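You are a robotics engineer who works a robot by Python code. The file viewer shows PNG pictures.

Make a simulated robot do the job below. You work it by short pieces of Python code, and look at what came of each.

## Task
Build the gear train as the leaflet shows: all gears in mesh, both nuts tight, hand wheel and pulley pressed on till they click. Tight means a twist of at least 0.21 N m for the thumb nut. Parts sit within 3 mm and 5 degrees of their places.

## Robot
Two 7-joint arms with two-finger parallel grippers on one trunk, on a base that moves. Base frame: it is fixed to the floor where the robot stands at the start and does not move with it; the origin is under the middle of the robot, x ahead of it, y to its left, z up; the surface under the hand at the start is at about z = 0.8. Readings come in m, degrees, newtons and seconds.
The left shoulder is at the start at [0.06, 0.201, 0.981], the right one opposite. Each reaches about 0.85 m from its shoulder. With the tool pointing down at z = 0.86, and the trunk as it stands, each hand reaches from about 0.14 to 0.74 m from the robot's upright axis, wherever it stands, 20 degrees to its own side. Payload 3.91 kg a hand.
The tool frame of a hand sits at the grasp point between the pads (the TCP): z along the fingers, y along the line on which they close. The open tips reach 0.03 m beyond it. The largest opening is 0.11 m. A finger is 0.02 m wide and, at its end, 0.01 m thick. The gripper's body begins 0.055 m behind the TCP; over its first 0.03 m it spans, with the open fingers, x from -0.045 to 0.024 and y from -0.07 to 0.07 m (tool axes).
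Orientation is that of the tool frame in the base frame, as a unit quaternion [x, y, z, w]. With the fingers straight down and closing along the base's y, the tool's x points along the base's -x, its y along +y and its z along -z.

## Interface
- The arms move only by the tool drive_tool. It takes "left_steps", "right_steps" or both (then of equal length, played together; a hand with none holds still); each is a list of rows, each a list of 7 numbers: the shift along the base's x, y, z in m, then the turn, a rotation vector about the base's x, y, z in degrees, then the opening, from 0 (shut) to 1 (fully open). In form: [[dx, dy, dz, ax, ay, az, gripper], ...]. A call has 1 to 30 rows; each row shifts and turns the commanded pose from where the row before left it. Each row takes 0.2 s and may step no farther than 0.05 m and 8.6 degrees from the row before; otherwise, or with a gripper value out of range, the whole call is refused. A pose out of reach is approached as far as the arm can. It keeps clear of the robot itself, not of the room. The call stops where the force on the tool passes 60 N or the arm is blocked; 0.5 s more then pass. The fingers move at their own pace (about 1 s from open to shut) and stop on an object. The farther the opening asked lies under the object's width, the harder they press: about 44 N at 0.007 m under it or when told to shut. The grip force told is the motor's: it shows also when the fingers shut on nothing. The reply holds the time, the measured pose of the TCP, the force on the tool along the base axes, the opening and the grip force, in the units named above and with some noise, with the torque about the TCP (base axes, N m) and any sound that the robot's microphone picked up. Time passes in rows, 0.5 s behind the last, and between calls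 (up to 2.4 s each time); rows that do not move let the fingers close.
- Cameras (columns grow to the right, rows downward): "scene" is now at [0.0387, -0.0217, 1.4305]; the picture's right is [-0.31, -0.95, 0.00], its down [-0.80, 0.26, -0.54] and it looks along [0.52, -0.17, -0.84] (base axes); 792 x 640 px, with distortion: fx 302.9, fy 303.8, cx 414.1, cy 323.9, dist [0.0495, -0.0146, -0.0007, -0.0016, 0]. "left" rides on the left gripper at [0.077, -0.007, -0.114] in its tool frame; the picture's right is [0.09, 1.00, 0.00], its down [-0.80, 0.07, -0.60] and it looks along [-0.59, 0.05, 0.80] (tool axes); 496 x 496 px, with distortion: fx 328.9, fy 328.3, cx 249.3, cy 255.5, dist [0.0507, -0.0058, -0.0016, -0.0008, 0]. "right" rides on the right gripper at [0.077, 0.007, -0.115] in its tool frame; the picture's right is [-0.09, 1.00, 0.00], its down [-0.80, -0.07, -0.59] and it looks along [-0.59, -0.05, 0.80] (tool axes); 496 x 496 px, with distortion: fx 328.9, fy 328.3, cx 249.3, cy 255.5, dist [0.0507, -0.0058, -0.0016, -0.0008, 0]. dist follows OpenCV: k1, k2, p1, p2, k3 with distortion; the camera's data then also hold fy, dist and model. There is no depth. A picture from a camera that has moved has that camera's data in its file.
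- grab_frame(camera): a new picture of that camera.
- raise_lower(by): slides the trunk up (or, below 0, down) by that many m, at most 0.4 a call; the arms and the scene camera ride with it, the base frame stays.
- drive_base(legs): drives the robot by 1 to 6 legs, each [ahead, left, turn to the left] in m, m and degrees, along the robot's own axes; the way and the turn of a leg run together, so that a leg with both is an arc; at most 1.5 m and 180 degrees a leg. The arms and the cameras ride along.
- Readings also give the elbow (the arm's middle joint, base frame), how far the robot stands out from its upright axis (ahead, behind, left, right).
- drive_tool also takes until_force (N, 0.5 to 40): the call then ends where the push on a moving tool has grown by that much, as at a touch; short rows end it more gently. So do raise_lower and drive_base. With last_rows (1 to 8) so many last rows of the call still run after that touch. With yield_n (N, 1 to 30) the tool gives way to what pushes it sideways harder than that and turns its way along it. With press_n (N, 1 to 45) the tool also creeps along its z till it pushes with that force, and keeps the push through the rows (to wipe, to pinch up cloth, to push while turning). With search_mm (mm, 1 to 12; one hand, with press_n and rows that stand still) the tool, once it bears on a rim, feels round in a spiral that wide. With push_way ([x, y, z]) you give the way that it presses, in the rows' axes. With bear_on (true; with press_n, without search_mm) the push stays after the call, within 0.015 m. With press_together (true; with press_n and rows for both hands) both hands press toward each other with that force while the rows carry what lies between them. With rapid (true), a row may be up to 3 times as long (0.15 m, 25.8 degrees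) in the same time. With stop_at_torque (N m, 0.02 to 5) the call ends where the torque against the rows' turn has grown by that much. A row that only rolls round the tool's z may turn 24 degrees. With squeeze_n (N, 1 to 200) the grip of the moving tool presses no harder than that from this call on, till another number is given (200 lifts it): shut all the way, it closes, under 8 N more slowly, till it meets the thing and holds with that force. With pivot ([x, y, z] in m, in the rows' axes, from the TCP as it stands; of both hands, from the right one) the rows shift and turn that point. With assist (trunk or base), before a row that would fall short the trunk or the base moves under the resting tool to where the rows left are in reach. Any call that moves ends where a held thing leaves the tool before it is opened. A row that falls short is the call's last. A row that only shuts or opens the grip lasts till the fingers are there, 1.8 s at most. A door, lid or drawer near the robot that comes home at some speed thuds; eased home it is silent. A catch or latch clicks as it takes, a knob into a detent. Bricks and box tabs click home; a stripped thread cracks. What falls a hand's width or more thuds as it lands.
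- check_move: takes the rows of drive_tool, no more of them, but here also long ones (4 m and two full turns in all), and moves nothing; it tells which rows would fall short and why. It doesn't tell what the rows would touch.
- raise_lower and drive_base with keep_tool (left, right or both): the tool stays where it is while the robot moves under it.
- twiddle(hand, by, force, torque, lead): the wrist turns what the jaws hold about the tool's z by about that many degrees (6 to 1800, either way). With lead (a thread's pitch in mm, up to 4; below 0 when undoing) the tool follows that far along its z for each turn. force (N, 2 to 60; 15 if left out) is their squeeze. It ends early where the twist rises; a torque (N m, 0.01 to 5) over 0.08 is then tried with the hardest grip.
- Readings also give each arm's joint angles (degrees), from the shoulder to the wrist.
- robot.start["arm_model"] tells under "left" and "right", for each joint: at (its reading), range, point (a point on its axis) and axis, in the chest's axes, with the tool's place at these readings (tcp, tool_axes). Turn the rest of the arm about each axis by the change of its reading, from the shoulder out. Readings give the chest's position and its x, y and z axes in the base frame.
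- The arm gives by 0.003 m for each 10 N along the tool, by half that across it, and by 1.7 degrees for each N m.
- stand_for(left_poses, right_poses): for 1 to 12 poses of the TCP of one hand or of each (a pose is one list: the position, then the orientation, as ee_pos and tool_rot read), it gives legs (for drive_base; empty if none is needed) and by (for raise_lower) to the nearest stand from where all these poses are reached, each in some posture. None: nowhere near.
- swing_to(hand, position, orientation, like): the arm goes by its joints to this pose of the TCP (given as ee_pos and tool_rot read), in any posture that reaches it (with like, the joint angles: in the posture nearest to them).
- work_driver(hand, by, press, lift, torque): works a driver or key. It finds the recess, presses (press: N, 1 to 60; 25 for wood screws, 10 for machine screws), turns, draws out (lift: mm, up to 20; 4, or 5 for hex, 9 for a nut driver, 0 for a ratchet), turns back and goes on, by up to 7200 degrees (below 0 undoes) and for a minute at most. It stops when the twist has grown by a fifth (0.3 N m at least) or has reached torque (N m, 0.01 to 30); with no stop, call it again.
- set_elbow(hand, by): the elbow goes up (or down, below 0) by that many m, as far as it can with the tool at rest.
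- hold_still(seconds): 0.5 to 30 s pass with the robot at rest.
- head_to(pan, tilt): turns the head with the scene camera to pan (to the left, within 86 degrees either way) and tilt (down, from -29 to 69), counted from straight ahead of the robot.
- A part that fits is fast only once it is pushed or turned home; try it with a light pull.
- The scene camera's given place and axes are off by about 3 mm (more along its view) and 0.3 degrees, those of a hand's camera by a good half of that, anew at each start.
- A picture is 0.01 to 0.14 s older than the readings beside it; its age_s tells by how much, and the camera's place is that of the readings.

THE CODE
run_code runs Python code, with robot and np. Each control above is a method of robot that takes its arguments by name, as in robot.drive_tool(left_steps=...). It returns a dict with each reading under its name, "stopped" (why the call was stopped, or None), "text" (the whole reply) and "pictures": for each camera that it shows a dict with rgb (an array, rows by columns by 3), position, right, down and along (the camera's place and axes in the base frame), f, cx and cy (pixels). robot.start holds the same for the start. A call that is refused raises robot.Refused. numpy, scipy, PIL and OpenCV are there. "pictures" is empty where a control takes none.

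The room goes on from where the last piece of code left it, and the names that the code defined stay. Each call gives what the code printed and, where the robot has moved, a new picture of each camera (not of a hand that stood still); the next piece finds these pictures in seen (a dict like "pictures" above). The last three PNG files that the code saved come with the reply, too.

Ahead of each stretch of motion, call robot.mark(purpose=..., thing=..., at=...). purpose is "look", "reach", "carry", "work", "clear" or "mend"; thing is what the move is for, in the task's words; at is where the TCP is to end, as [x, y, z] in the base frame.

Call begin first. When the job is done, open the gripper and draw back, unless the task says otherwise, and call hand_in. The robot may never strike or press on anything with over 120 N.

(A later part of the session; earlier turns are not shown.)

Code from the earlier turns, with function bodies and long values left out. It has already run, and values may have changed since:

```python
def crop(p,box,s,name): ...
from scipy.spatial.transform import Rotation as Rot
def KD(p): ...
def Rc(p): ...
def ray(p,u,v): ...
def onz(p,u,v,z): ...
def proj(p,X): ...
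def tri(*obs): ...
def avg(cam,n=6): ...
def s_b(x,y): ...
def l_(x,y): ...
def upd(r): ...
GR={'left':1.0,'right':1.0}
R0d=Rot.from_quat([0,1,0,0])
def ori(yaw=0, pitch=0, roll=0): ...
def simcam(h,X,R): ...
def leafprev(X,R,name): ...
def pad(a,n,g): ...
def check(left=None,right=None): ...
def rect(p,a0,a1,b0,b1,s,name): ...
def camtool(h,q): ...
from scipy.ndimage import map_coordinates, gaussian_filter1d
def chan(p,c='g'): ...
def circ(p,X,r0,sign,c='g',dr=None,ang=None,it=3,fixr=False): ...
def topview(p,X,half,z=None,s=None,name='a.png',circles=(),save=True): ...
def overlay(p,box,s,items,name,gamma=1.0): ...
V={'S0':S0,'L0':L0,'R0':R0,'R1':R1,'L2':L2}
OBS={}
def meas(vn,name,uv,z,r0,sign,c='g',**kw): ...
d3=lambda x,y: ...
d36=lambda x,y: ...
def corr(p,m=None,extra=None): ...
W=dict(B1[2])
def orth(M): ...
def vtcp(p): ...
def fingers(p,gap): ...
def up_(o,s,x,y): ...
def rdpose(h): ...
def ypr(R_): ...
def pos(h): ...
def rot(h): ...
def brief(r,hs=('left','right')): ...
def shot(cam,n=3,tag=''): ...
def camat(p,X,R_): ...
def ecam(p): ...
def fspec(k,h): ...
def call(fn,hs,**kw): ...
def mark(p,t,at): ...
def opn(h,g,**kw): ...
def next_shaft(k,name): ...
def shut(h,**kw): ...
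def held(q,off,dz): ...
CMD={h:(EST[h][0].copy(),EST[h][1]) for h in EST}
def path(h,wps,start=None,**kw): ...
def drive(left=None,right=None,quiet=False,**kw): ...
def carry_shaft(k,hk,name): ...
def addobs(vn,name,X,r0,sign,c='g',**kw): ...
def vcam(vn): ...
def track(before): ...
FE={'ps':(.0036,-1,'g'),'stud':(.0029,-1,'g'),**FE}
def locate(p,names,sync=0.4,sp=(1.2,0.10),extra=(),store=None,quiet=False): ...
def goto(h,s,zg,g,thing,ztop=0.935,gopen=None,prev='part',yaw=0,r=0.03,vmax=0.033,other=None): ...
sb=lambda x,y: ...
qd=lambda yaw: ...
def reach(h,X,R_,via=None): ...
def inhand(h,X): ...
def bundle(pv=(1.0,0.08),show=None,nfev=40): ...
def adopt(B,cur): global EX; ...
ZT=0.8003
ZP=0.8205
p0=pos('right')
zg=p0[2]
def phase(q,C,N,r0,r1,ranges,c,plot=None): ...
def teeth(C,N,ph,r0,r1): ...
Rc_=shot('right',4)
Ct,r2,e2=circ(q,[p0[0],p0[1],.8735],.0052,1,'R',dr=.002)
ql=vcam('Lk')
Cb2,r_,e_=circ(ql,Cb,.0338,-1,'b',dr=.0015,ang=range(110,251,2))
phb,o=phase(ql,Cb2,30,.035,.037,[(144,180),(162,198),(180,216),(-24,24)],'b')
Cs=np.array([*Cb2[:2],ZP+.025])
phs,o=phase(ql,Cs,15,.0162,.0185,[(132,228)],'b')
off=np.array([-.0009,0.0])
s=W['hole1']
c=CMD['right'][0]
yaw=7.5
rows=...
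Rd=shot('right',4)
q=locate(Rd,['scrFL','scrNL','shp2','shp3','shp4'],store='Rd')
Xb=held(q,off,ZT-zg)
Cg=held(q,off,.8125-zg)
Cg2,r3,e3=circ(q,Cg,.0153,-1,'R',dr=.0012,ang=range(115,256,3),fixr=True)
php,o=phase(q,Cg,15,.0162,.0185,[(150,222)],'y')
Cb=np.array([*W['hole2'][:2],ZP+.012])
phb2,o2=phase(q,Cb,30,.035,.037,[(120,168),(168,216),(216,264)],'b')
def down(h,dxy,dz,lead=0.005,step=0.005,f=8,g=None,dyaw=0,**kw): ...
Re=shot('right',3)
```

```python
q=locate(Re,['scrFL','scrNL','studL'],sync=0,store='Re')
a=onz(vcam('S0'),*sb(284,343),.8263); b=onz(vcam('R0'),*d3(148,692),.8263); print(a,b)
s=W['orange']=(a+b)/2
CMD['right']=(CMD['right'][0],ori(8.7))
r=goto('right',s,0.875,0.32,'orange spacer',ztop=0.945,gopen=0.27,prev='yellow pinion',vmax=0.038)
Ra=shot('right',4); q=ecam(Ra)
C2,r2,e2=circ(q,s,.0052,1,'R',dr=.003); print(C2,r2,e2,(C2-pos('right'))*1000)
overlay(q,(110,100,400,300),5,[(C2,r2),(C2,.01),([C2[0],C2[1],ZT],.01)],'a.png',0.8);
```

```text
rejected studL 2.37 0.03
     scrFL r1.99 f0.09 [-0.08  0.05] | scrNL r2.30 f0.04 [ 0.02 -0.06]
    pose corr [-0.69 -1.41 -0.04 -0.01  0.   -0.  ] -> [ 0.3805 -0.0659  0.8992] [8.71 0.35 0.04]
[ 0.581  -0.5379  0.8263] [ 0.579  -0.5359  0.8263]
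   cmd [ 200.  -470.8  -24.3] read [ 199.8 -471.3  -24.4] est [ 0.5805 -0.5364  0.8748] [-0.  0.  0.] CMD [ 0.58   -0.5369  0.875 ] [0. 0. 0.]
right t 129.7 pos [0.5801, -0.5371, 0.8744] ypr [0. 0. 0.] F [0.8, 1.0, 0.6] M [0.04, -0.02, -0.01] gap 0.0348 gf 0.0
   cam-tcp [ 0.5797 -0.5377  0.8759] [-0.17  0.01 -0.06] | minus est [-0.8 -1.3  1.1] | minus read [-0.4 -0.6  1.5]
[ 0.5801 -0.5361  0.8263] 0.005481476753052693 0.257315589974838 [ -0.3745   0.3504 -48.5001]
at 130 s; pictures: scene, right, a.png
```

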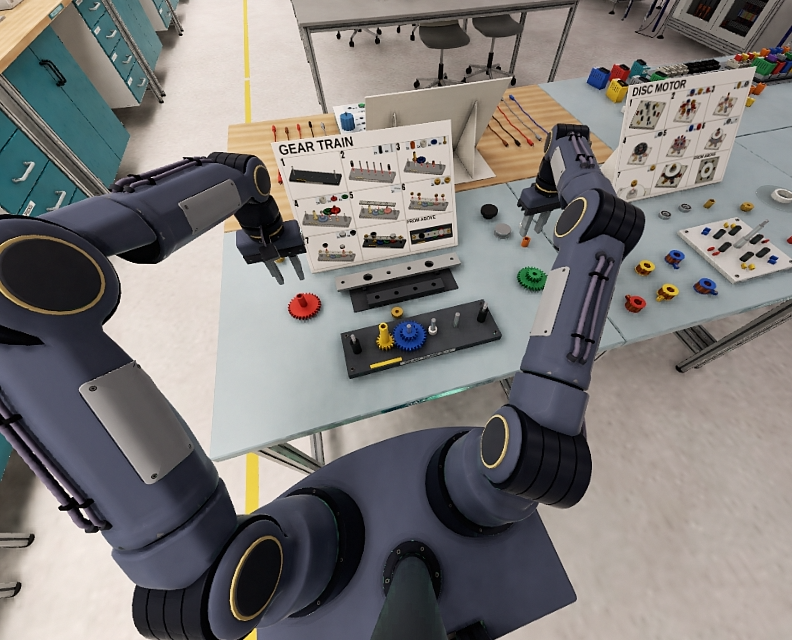

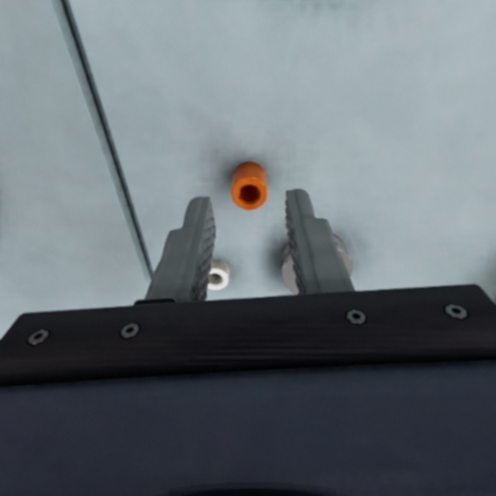

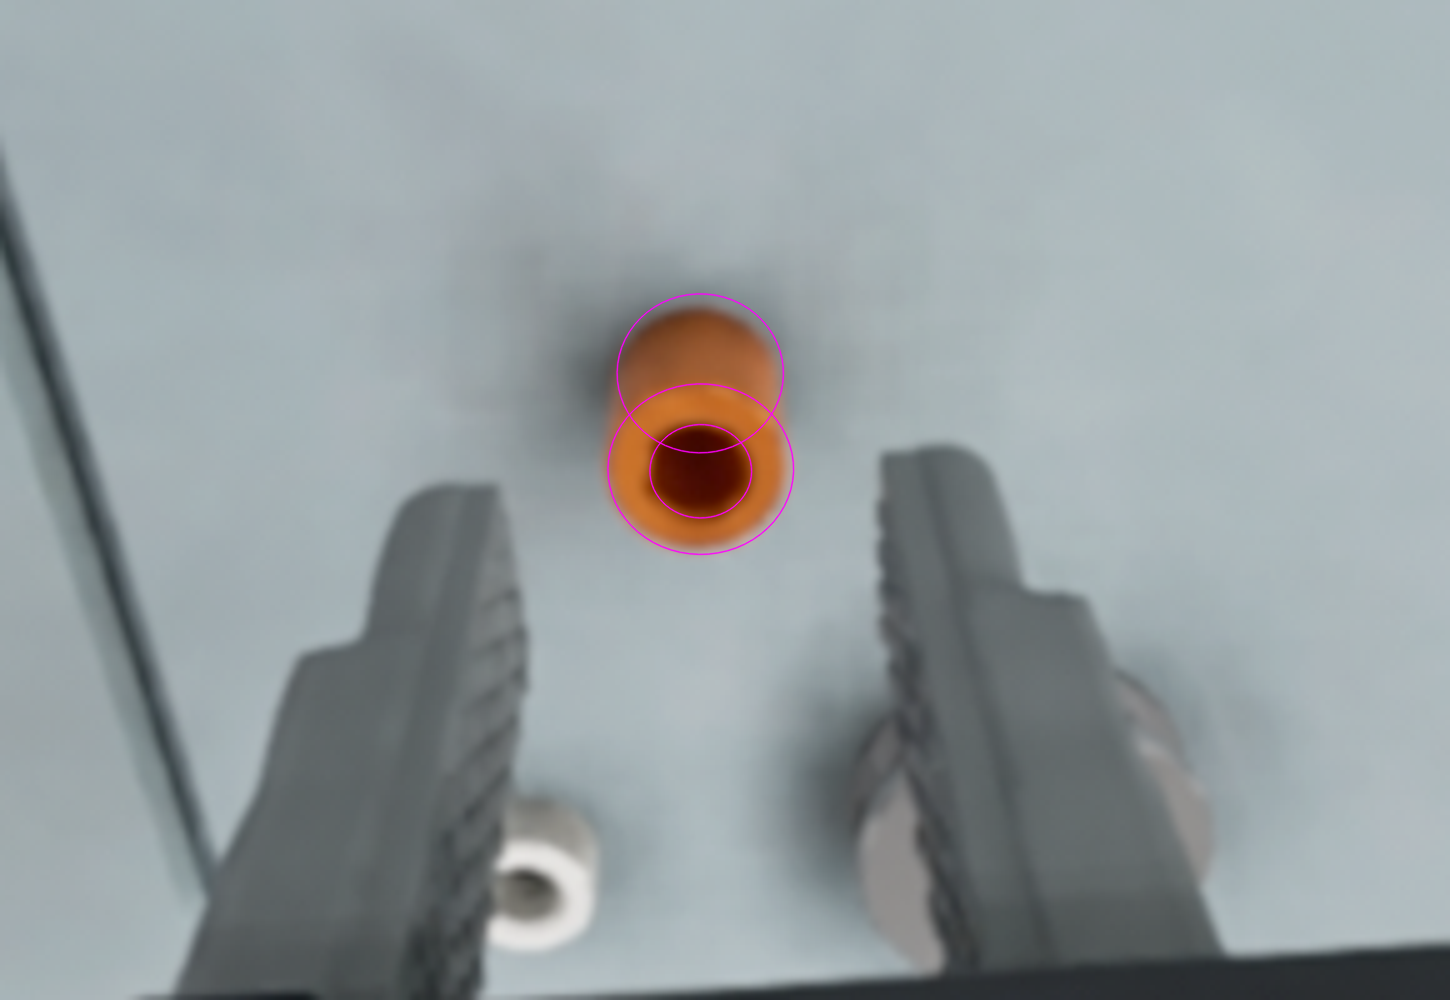

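```python
V['Ro']=Ra; c=CMD['right'][0]
print('white2',circ(q,onz(q,*up_((110,100),5,527,895),.8131),.0098,-1,ang=range(-60,170,5)))
r=drive(right=path('right',[([c[0],c[1],0.838],ori(0))],vmax=0.014))
shut('right'); p0=pos('right'); zg=p0[2]
Rb=shot('right',4); q=ecam(Rb)
Cb,r3,e3=circ(q,[p0[0],p0[1],ZT+.0005],.0094,-1,'r',dr=.002,ang=range(120,241,4),fixr=True); print('bottom',inhand('right',Cb)*1000,e3)
Ct,r3,e3=circ(q,[p0[0],p0[1],.8258],.0094,-1,'r',dr=.002,ang=range(-60,61,4),fixr=True); print('top',inhand('right',Ct)*1000,e3)
overlay(q,(170,140,330,300),6,[(Ct,.0094),(Ct,.0055),(Cb,.0094)],'a.png',0.8);
```

```text
white2 (array([ 0.6492, -0.5669,  0.8131]), np.float64(0.009932117009805827), 0.40807798758801395)
   cmd [  0.   0. -37.] read [  1.   -0.9 -36.1] est [ 0.5815 -0.5372  0.8387] [-0.  0.  0.] CMD [ 0.58   -0.5369  0.838 ] [0. 0. 0.]
right t 131.0 pos [0.5811, -0.538, 0.8383] ypr [0. 0. 0.] F [-0.2, -0.2, -0.4] M [-0.01, 0.0, 0.04] gap 0.0348 gf 0.0
right t 131.8 pos [0.5797, -0.5378, 0.8389] ypr [0.   0.11 0.  ] F [0.17, -0.06, -0.01] M [-0.01, -0.02, -0.02] gap 0.0185 gf 44.0
   cam-tcp [ 0.5808 -0.5396  0.8368] [-0.16  0.13  0.07] | minus est [ 0.7 -2.6 -2.5] | minus read [ 1.1 -1.8 -2.1]
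bottom [  0.0804  -0.0082 -38.5049] 0.16361124586479223
top [ -0.4952   0.0699 -13.506 ] 0.09548104775283221
at 132 s; pictures: scene, right, a.png
```

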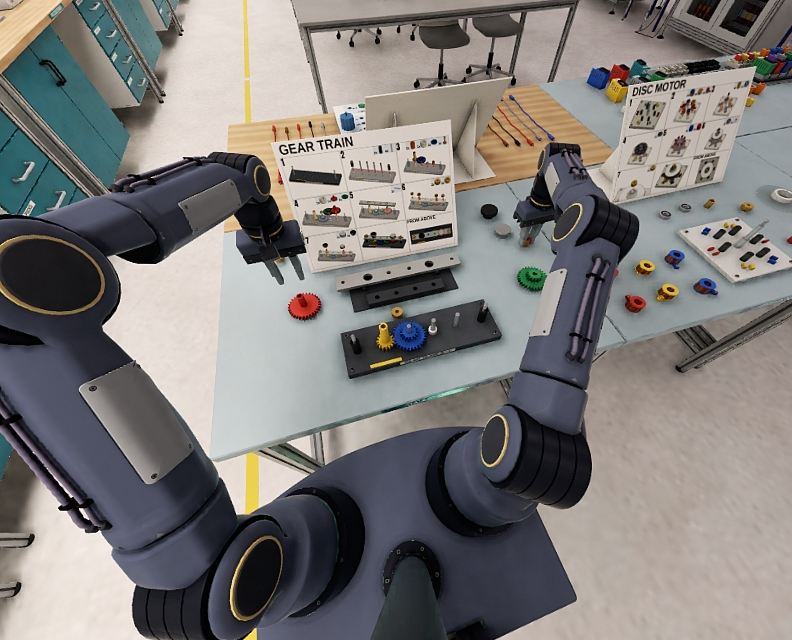

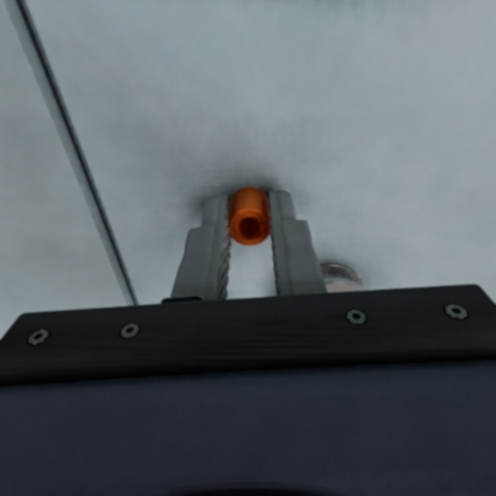

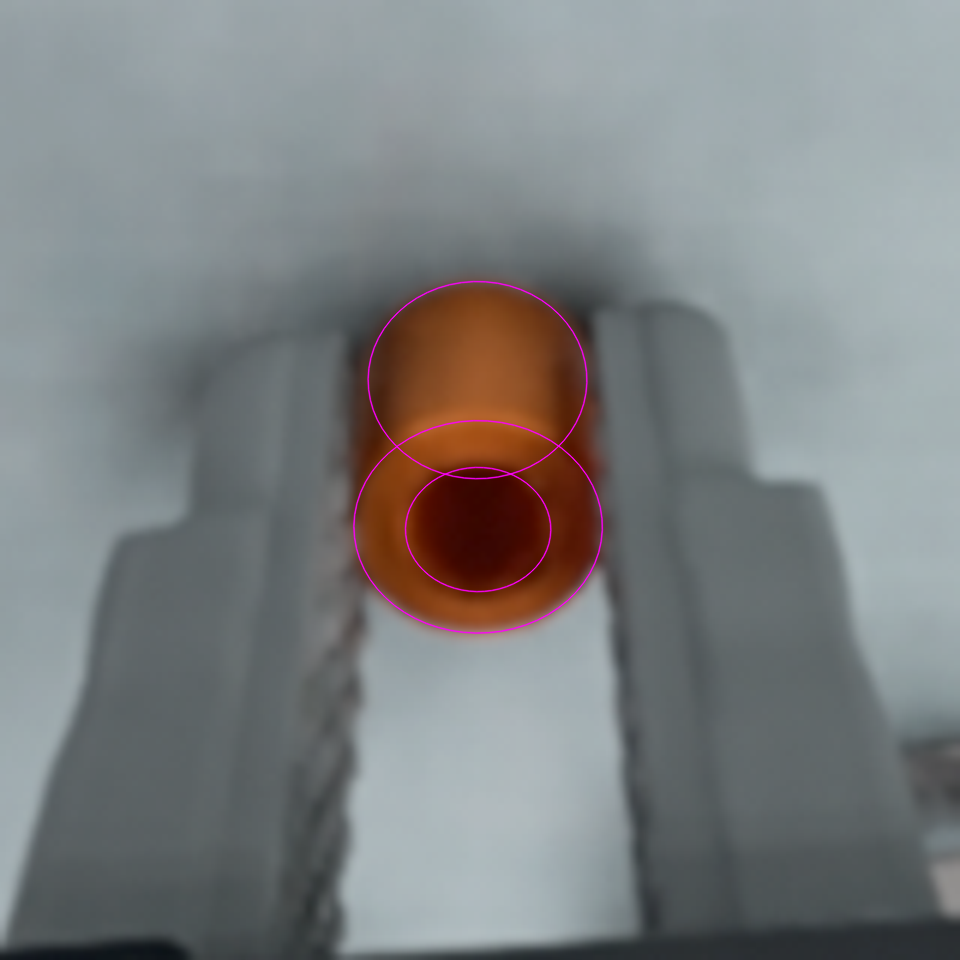

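```python
off=np.array([-.0004,0.0]); s=W['hole4']; c=CMD['right'][0]
mark('carry','orange spacer',[s[0],s[1],.859])
r=drive(right=path('right',[([c[0]-.01,c[1]+.01,0.91],ori(0)),([s[0]-off[0],s[1],0.945],ori(0)),([s[0]-off[0],s[1],0.918],ori(0))],r=0.035,vmax=0.034))
FE={'stud':(.0028,-1,'g'),**{k:v for k,v in FE.items() if k!='stud'}}
def fspec(k,h):
    r0,sg,c=[v for a,v in FE.items() if k.startswith(a)][0]
    if h=='right' and c=='g': r0+= -0.0003 if k.startswith(('scr','stud','hole','brH')) else 0.0002
    return r0,sg,c
Rd=shot('right',4); q=locate(Rd,['scrFR','scrNR','studR','nut1'],store='Rf')
Xb=held(q,off,ZT-zg)
overlay(q,(0,30,496,290),3,[([*W['hole%d'%k]],.005) for k in(4,)]+[(W['shp%d'%k],.005) for k in(2,3,4)]+[(Xb,.0094),(W['studR'],.003)],'a.png',0.7); print((s-Xb)*1000)
print('shaft 4 top seen earlier',circ(vcam('Lj'),W['shp4'],.005,-1))
```

```text
cmd [-205.8  302.    80. ] read [-205.7  300.6   78.6] est [ 0.3745 -0.2362  0.9179] [-0.    0.11  0.  ] CMD [ 0.3742 -0.2349  0.918 ] [0. 0. 0.]
right t 136.1 pos [0.374, -0.2372, 0.9175] ypr [0.   0.11 0.  ] F [-0.8, -0.1, 0.1] M [0.01, 0.0, -0.01] gap 0.0185 gf 44.3
   cam-tcp [ 0.3741 -0.2376  0.917 ] [-0.24  0.15  0.1 ] | minus est [-0.4 -1.4 -0.9] | minus read [ 0.1 -0.4 -0.5]
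    rejected studR 3.17 0.2
     scrFR r2.02 f0.06 [-0.1  -0.09] | scrNR r2.23 f0.06 [ 0.06 -0.04] | nut1 r14.04 f0.19 [0.01 0.18]
    pose corr [-0.04 -0.42  0.87  0.04 -0.02 -0.1 ] -> [ 0.3745 -0.2366  0.9188] [-0.1   0.09  0.04]
[ -0.1737   1.7043 -59.265 ]
shaft 4 top seen earlier (array([ 0.3738, -0.2349,  0.8695]), np.float64(0.005036858481230501), 0.09224971419300244)
at 136 s; pictures: scene, right, a.png
```

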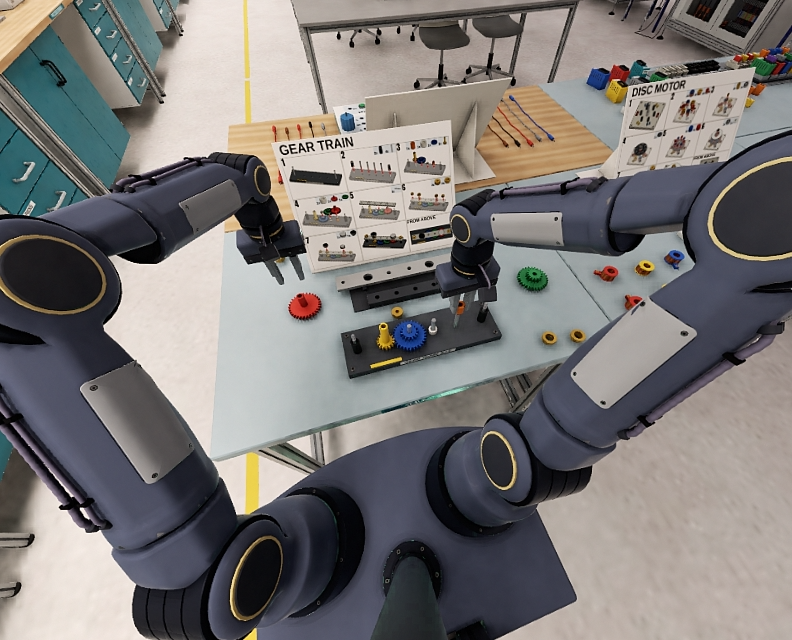

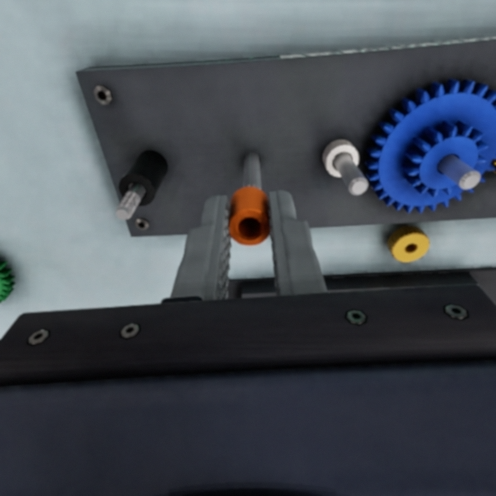

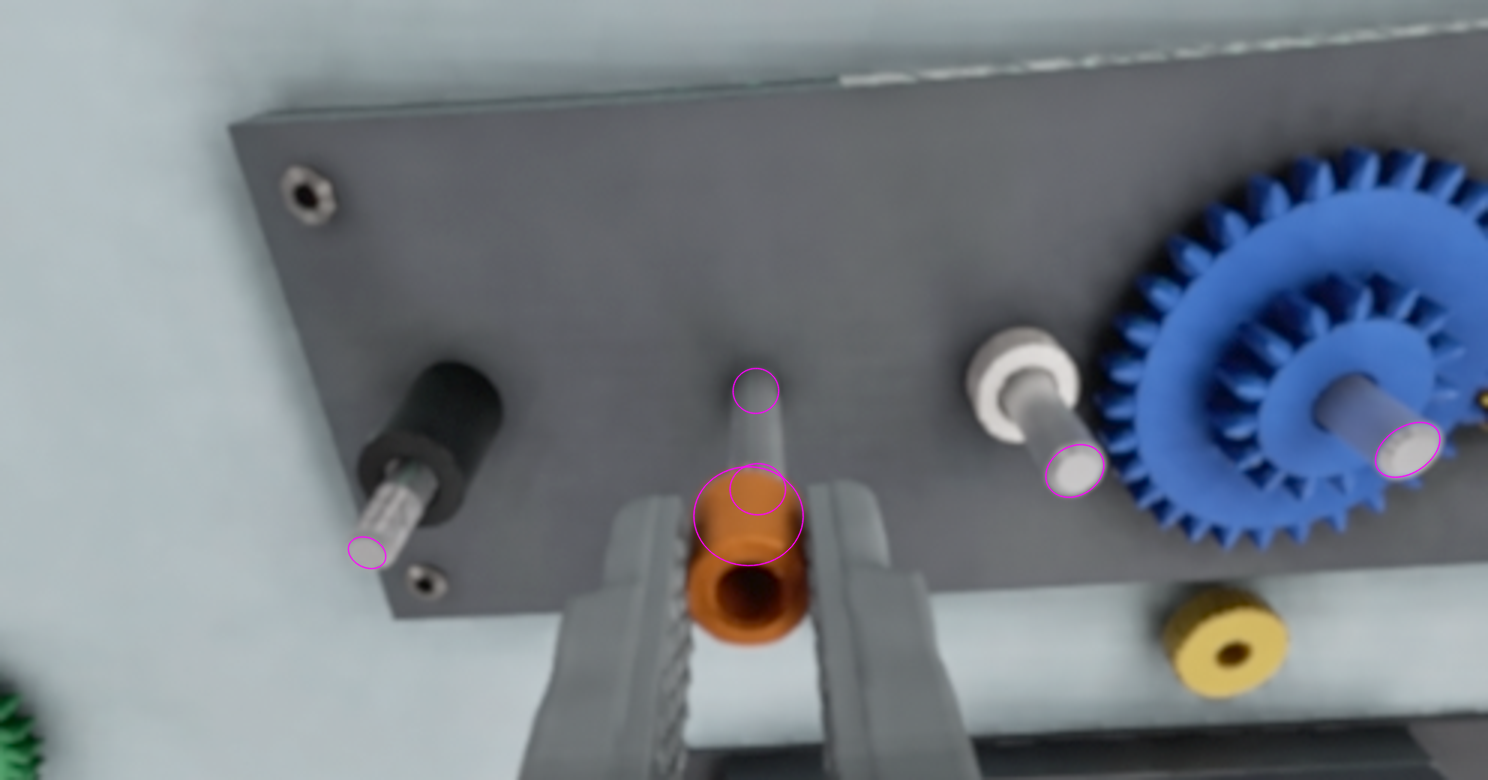

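```python
r=down('right',[-.0004,.0014],0.067); print('expected z',zg+ZP-ZT)
Re=shot('right',3); V['Rg']=Re
q=vcam('Rf'); Cs,r_,e_=circ(q,[*W['hole2'][:2],ZP+.025],.0153,-1,'b',dr=.0015,fixr=True); print(Cs,e_)
phs,o=phase(q,Cs,15,.0162,.0185,[(180,252),(204,276),(228,300)],'b'); print(phs,o)
overlay(q,(350,70,496,230),6,[(Cs,.0153)]+teeth(Cs,15,phs,.0153,.0212),'a.png',0.8);
```

```text
cmd [ -0.4   1.4 -67. ] read [ -0.3   2.6 -59.1] est [ 0.3742 -0.2337  0.8592] [-0.04  0.1   0.02] CMD [ 0.3739 -0.2342  0.8592] [-0.02  0.02  0.01]
STOPPED: stopped in row 15 (right hand): the force on the tool changed by as much as was asked; the commanded pose now lies on the row's line, as far along as the tool got
right t 139.8 pos [0.3737, -0.2346, 0.8584] ypr [0.   0.11 0.  ] F [-0.7, 0.7, -0.7] M [-0.03, -0.02, 0.01] gap 0.0185 gf 43.7
  | stopped in row 15 (right hand): the force on the tool changed by as much as was asked; the commanded pose now lies on the row's line, as far along as the tool got
expected z 0.8595050228645564
   cam-tcp [ 0.3738 -0.235   0.859 ] [-0.18  0.11 -0.08] | minus est [-0.4 -1.3 -0.2] | minus read [ 0.1 -0.4  0.6]
[ 0.3776 -0.1218  0.8455] 0.24157079197014178
16.952496424684067 [(np.float64(17.01), np.float64(17.1)), (np.float64(16.93), np.float64(17.3)), (np.float64(16.91), np.float64(15.6))]
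at 140 s; pictures: scene, right, a.png
```

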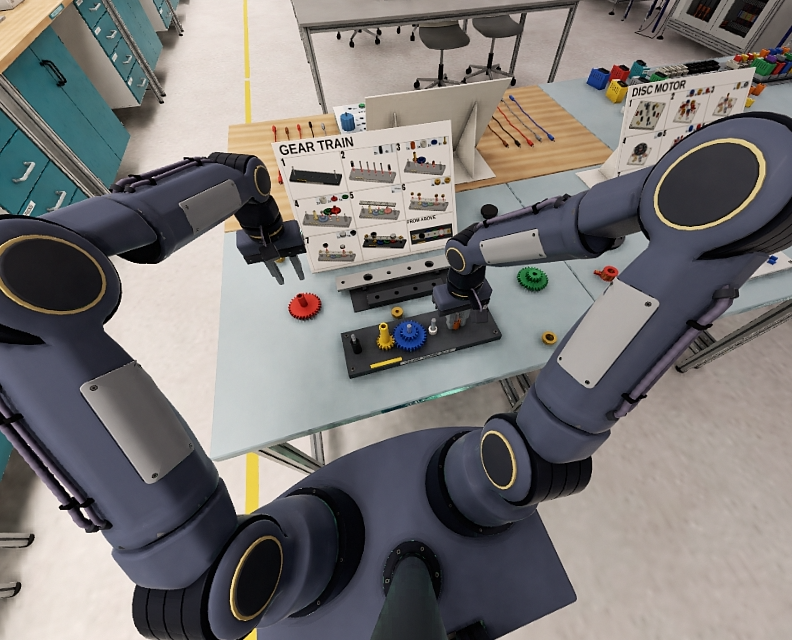

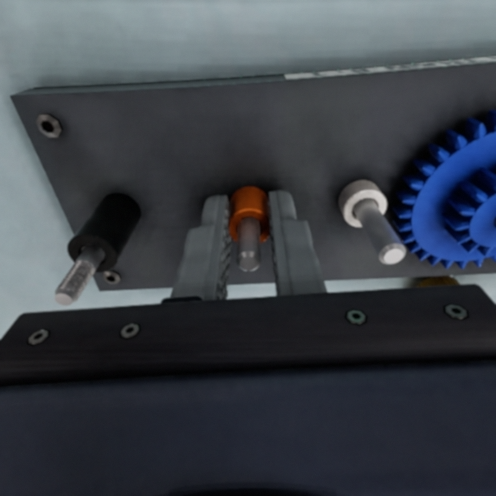

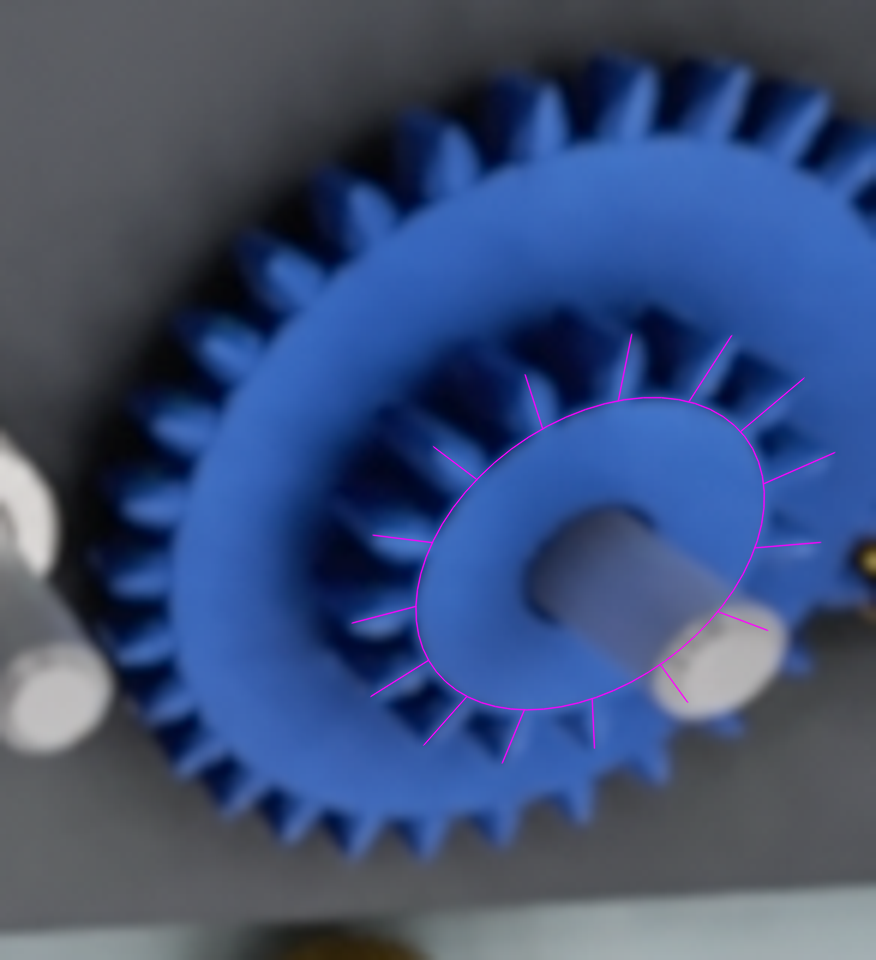

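```python
q=vcam('R1'); s=W['green']; ph,o=phase(q,s,15,.0162,.0185,[(144,216)],'G'); yaw=(ph-90+6)%12-6; print(ph,o,yaw)
r=goto('right',s,0.872,0.53,'green gear',ztop=0.935,gopen=0.28,prev='orange spacer',yaw=yaw,vmax=0.034)
Ra=shot('right',4); q=ecam(Ra)
C2,r2,e2=circ(q,s,.0052,1,'G',dr=.003); print(C2,r2,e2,(C2-pos('right'))*1000)
ph,o=phase(q,C2,15,.0162,.0185,[(144,216),(108,252)],'G'); print(ph,o)
CL=np.array([C2[0],C2[1],.8123]); phl,o=phase(q,CL,30,.035,.037,[(144,216),(-24,24)],'G'); print(phl,o)
overlay(q,(150,80,350,260),5.5,[(C2,r2),(C2,.0153),(CL,.0338)]+teeth(C2,15,ph,.0153,.0212)+teeth(CL,30,phl,.034,.04),'a.png',0.8);
```

```text
17.181409940088916 [(np.float64(17.18), np.float64(2.8))] -0.818590059911088
   cmd [  81.9 -256.6   12.8] read [  83.3 -257.2   10.9] est [ 0.4578 -0.491   0.8693] [-0.81 -0.    0.23] CMD [ 0.4558 -0.4908  0.872 ] [-0.82  0.    0.  ]
right t 144.1 pos [0.4573, -0.492, 0.8688] ypr [-0.8   0.    0.23] F [0.2, 0.1, 0.8] M [0.02, 0.01, 0.01] gap 0.0586 gf 0.0
   cam-tcp [ 0.4568 -0.4928  0.8674] [-0.79 -0.03  0.11] | minus est [-1.  -1.8 -1.9] | minus read [-0.5 -0.8 -1.4]
[ 0.4574 -0.4903  0.8256] 0.005166806688971973 0.3078668809289343 [ -0.3641   0.6979 -43.665 ]
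16.82219572999509 [(np.float64(16.69), np.float64(9.3)), (np.float64(16.96), np.float64(9.1))]
11.289624023578687 [(np.float64(11.12), np.float64(10.9)), (np.float64(11.45), np.float64(11.9))]
at 144 s; pictures: scene, right, a.png
```

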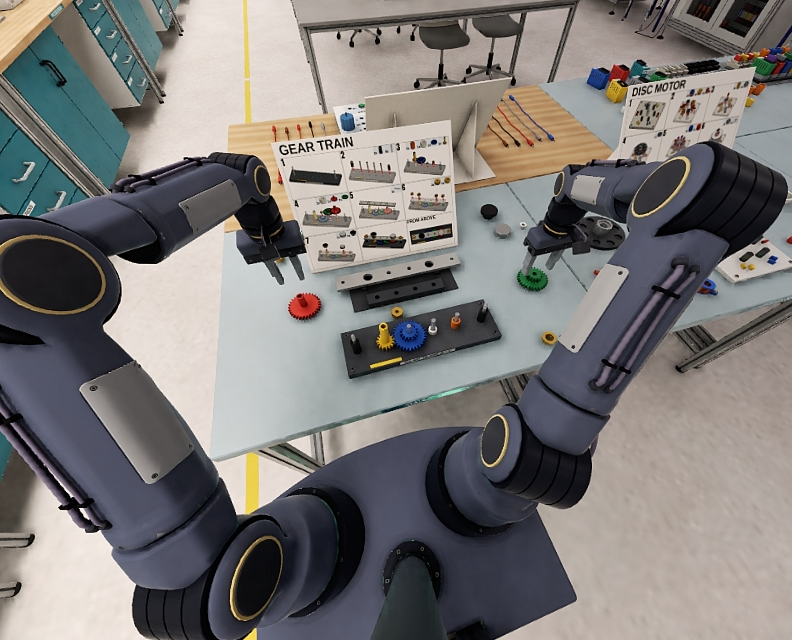

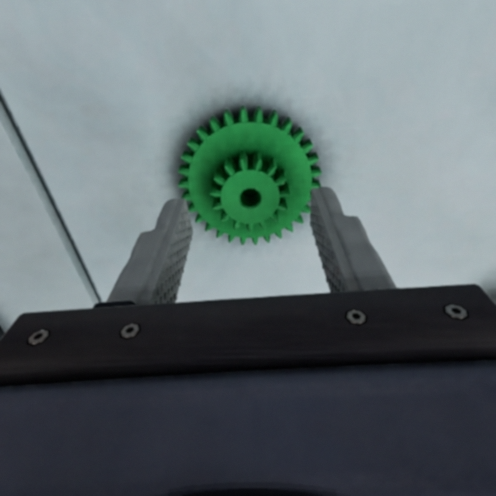

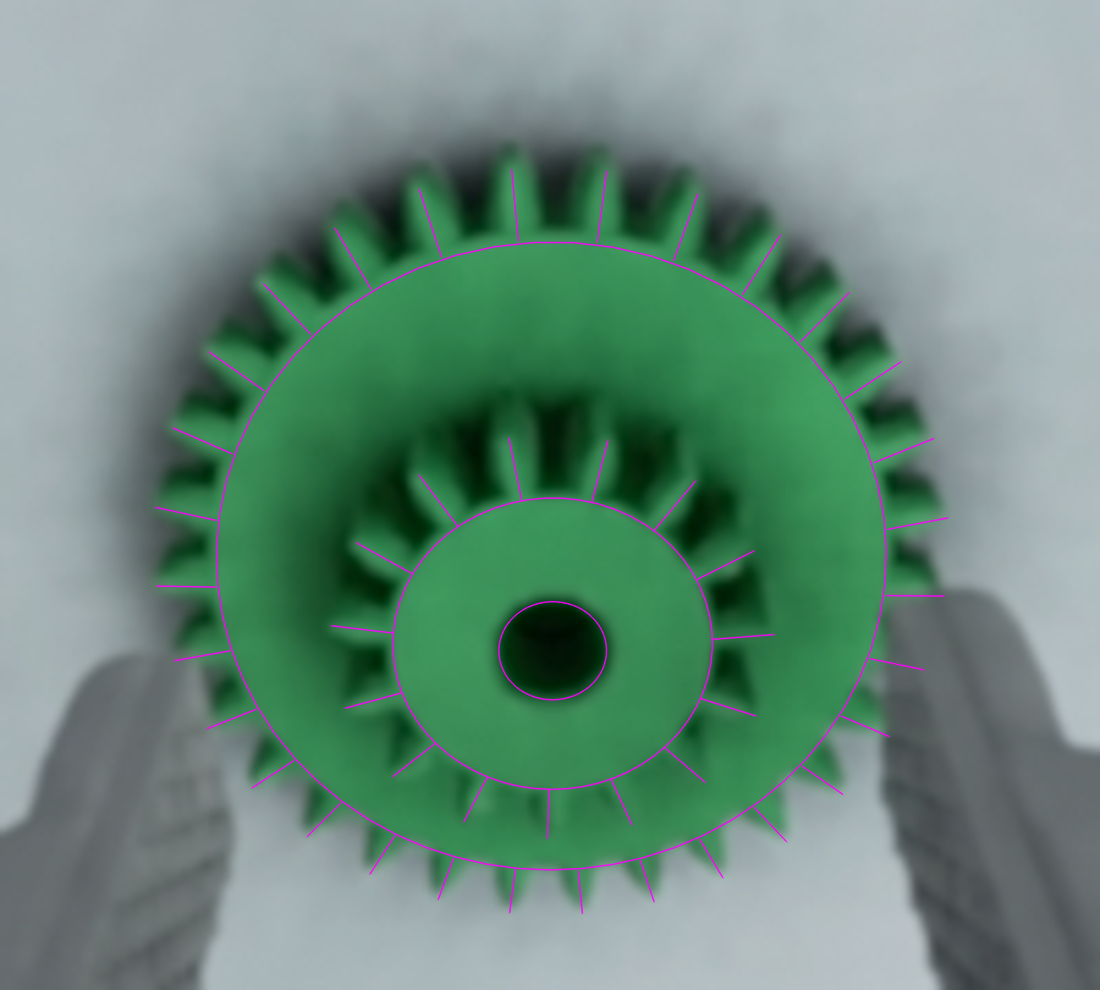

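```python
c=CMD['right'][0]
r=drive(right=path('right',[(c+[-.0004,.0005,-.0228],None)],vmax=0.012))
shut('right'); p0=pos('right'); zg=p0[2]
Rb=shot('right',4); q=ecam(Rb)
C2,r2,e2=circ(q,[p0[0],p0[1],.8253],.0052,1,'g',dr=.0015); o3=inhand('right',C2); print(o3*1000,r2,e2)
CL,r3,e3=circ(q,[C2[0],C2[1],.8123],.0342,-1,'G',dr=.0012,ang=list(range(110,251,2))+list(range(-35,36,2))); print(inhand('right',CL)*1000,r3,e3)
phl,o=phase(q,CL,30,.035,.037,[(144,216),(-24,24)],'G'); ph,o2=phase(q,C2,15,.0162,.0185,[(144,216)],'G'); hy=ypr(rot('right'))[0]; print(phl,o,ph,o2,hy)
overlay(q,(150,100,350,280),5.5,[(C2,r2),(C2,.0153),(CL,.0338)]+teeth(C2,15,ph,.0153,.0212)+teeth(CL,30,phl,.034,.04),'a.png',0.8);
A12=np.degrees(np.arctan2(*(W['hole4']-W['hole1'])[[1,0]])); print(A12)
def meshyaw(ph_small,ph_large_now):
    ds=((ph_small-A12)%24)/24; want=(0.5-ds)*12+A12+180
    return (want-ph_large_now+6)%12-6
dy=meshyaw(16.95,phl); print('turn by',dy)
```

```text
cmd [ -0.4   0.5 -22.8] read [ -0.2   0.5 -22.2] est [ 0.4576 -0.4905  0.8471] [-0.81  0.    0.23] CMD [ 0.4554 -0.4903  0.8492] [-0.82  0.    0.  ]
right t 145.9 pos [0.4571, -0.4915, 0.8466] ypr [-0.8   0.    0.23] F [0.0, 0.1, 0.1] M [0.0, 0.02, -0.01] gap 0.0586 gf 0.0
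right t 147.3 pos [0.4569, -0.4918, 0.8466] ypr [-0.8  -0.34  0.12] F [0.08, -0.15, 0.2] M [0.01, 0.01, 0.01] gap 0.0405 gf 43.8
   cam-tcp [ 0.4554 -0.4924  0.8473] [-0.87 -0.34  0.14] | minus est [-2.  -1.6  0.3] | minus read [-1.5 -0.6  0.7]
[ -0.025    0.1489 -21.7682] 0.005530771576315688 0.16129118550222568
[ -0.7977  -0.1863 -34.7631] 0.03412566405804413 0.1517829836490682
11.312893701468802 [(np.float64(10.84), np.float64(13.0)), (np.float64(11.79), np.float64(12.8))] 16.92410958846816 [(np.float64(16.92), np.float64(8.2))] -0.81
-91.77921496935218
turn by 4.543283844502923
at 147 s; pictures: scene, right, a.png
```

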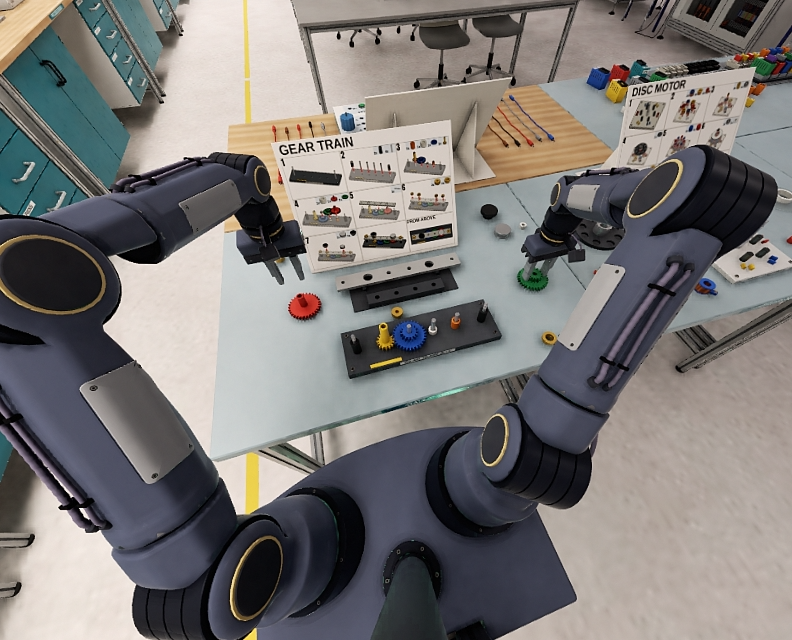

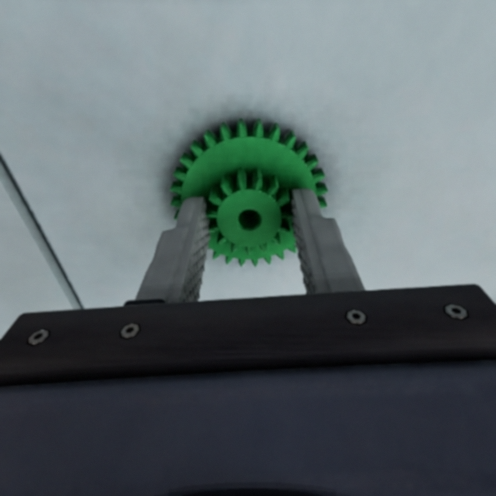

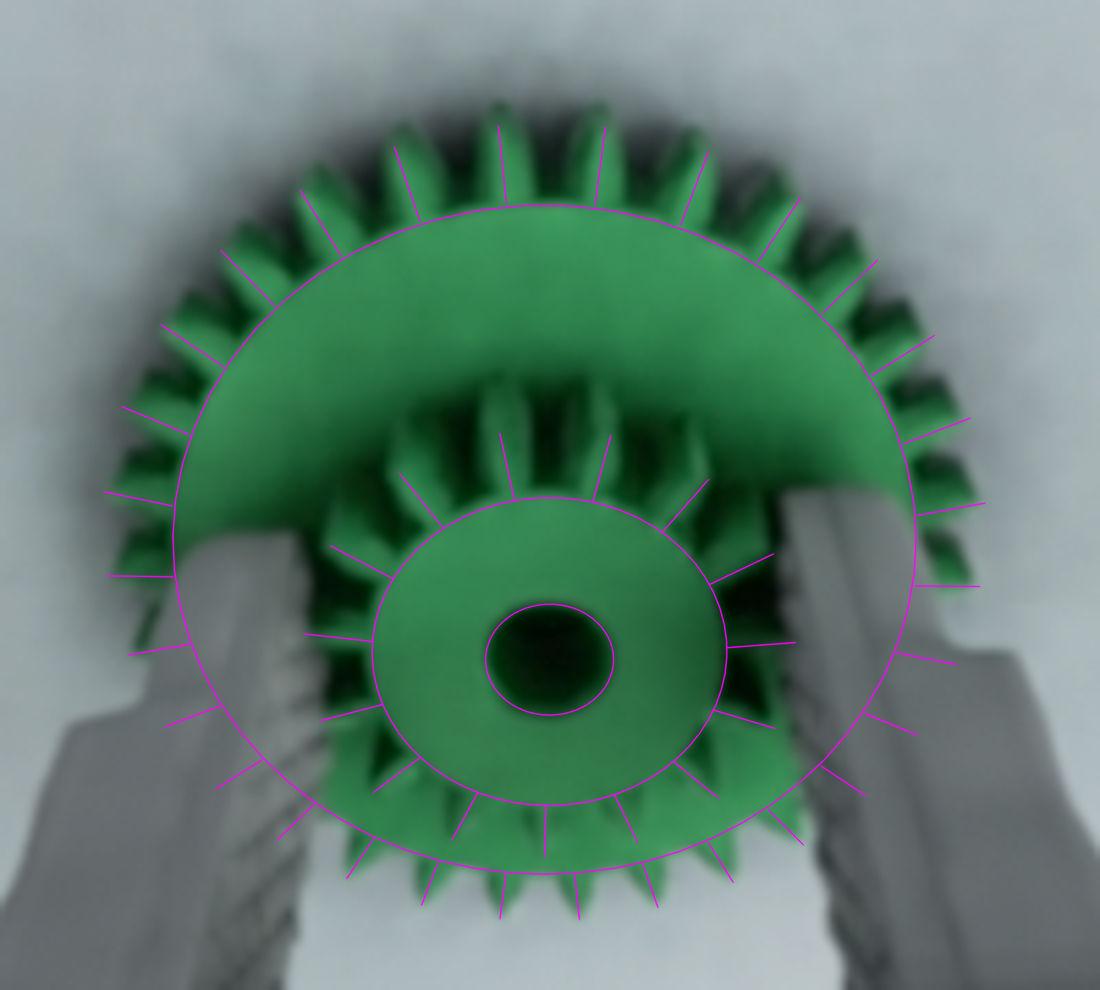

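```python
off=np.array([-.0002,0.0001]); s=W['hole3']; c=CMD['right'][0]; yaw=hy+dy; phl_h=phl-hy; phs_h=ph-hy
CMD['right']=(c+0.5*(pos('right')-c),CMD['right'][1]); c=CMD['right'][0]
mark('carry','green gear',[s[0],s[1],.88])
r=drive(right=path('right',[([c[0],c[1],0.94],ori(0)),([s[0]-off[0],s[1],0.958],ori(yaw)),([s[0]-off[0],s[1],0.926],ori(yaw))],r=0.035,vmax=0.034))
Rd=shot('right',4); q=locate(Rd,['scrFR','scrNR','shp4','scrNL'],store='Rh')
Xb=held(q,off,ZT-zg); C2,r2,e2=circ(q,held(q,off,o3[2]),.0055,1,'g',dr=.0012); print(inhand('right',C2)*1000,r2,e2)
Cs=np.array([*W['hole2'][:2],ZP+.025])+[.0003,.0006,0]; phs,o=phase(q,Cs,15,.0162,.0185,[(150,222)],'b'); print('blue small',phs,o,'turn',meshyaw(phs,phl_h+ypr(rot('right'))[0]))
overlay(q,(0,30,496,290),3,[(W['shp%d'%k],.005) for k in(2,3,4)]+[(W['studR'],.003),(Cs,.0153)]+teeth(Cs,15,phs,.0153,.0212),'a.png',0.7); print((s-Xb)*1000)
print('shaft 3 top seen earlier',circ(vcam('Rf'),W['shp3'],.0052,-1)[0]-W['shp3'])
```

```text
cmd [-80.6 311.9  77.9] read [-80.7 313.   78.8] est [ 0.3767 -0.1778  0.9258] [ 3.44 -0.    0.  ] CMD [ 0.3758 -0.1786  0.926 ] [3.73 0.   0.  ]
right t 151.7 pos [0.3762, -0.1788, 0.9254] ypr [3.44 0.   0.  ] F [-0.4, -0.4, -0.6] M [0.0, 0.0, -0.01] gap 0.0405 gf 44.0
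   cam-tcp [ 0.3744 -0.1807  0.9232] [ 3.35  0.13 -0.05] | minus est [-2.3 -2.9 -2.6] | minus read [-1.8 -1.9 -2.2]
     scrFR r2.09 f0.09 [ 0.14 -0.06] | scrNR r2.22 f0.07 [ 0.04 -0.12] | shp4 r5.14 f0.08 [-0.22  0.13]
    pose corr [-1.24 -2.51 -0.29  0.05  0.03 -0.03] -> [ 0.3755 -0.1803  0.9255] [3.4  0.03 0.05]
[ -0.0881   0.1359 -21.7682] 0.005476242409684816 0.16404402368697968
blue small 18.35521279446175 [(np.float64(18.36), np.float64(16.4))] turn -0.3693225527279509
[  0.3271   1.5272 -58.2598]
shaft 3 top seen earlier [-0.0005  0.0001  0.    ]
at 152 s; pictures: scene, right, a.png
```

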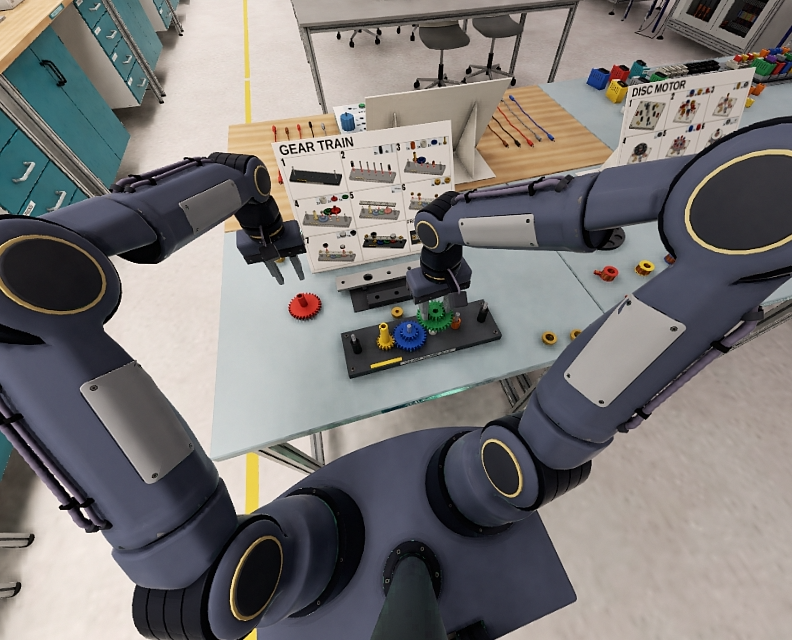

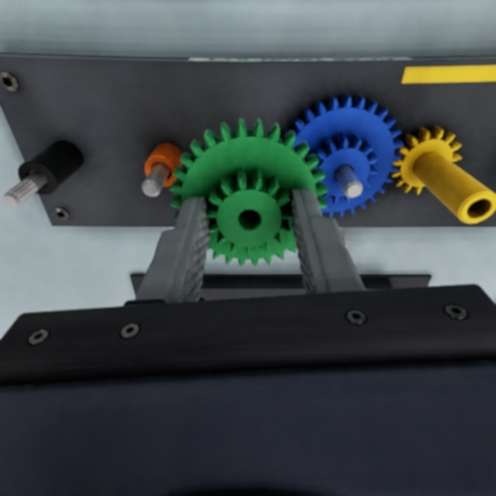

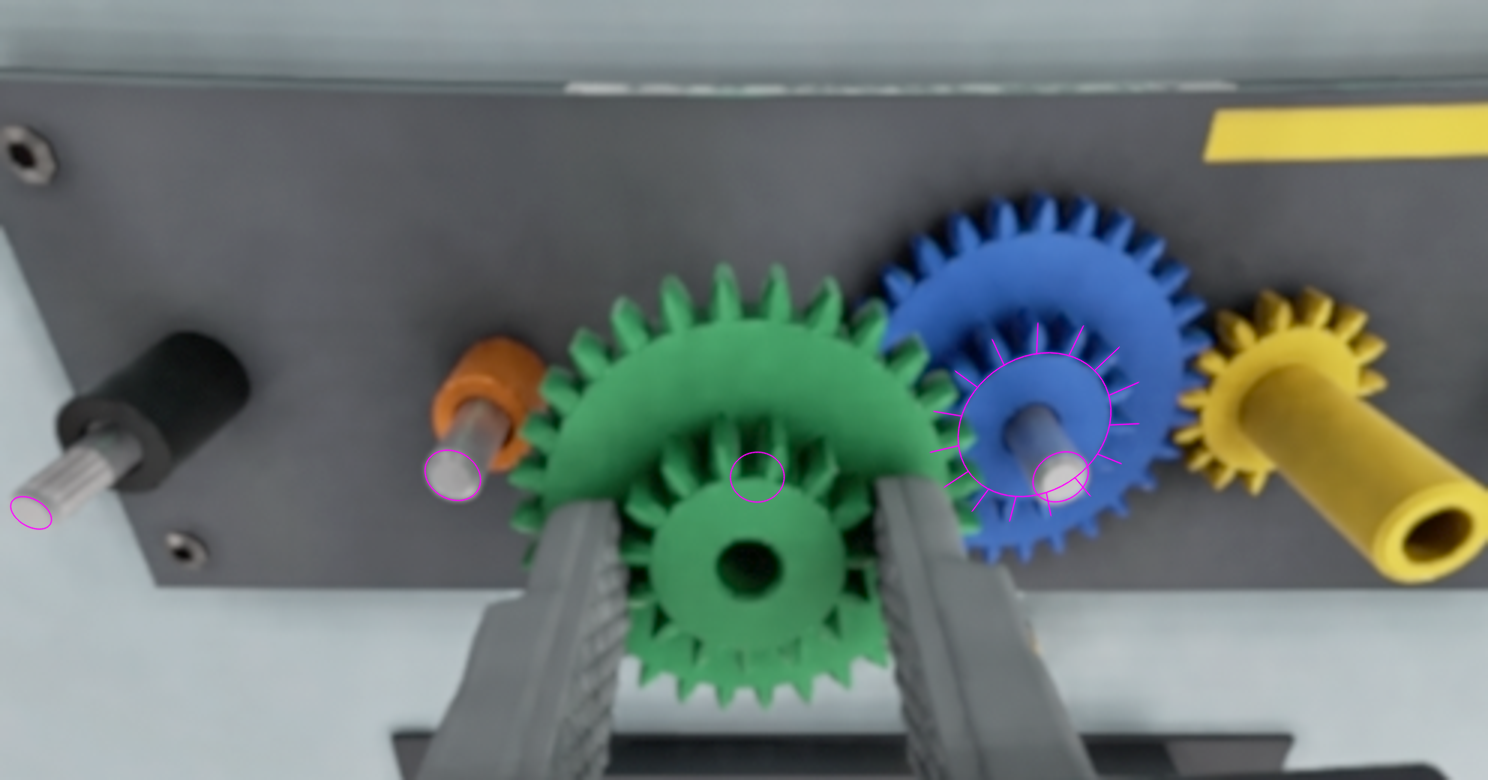

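```python
r=down('right',[-.0001,.0013],0.053); print('expected z',zg+ZP+.013-ZT)
Re=shot('right',3); crop(Re,(130,80,470,290),4,'a.png')
```

```text
cmd [ -0.1   1.3 -53. ] read [ -0.8   2.2 -46.2] est [ 0.3753 -0.1769  0.8795] [ 3.42  0.13 -0.08] CMD [ 0.3756 -0.178   0.8795] [3.67 0.01 0.01]
STOPPED: stopped in row 12 (right hand): the force on the tool changed by as much as was asked; the commanded pose now lies on the row's line, as far along as the tool got
right t 154.7 pos [0.3754, -0.1766, 0.8792] ypr [ 3.44  0.12 -0.11] F [0.1, -1.9, -1.0] M [0.02, -0.03, 0.02] gap 0.0405 gf 44.1
  | stopped in row 12 (right hand): the force on the tool changed by as much as was asked; the commanded pose now lies on the row's line, as far along as the tool got
expected z 0.8802676096656348
   cam-tcp [ 0.3743 -0.1778  0.878 ] [ 3.38  0.01 -0.07] | minus est [-1.  -0.9 -1.5] | minus read [-1.1 -1.2 -1.2]
at 155 s; pictures: scene, right, a.png
```

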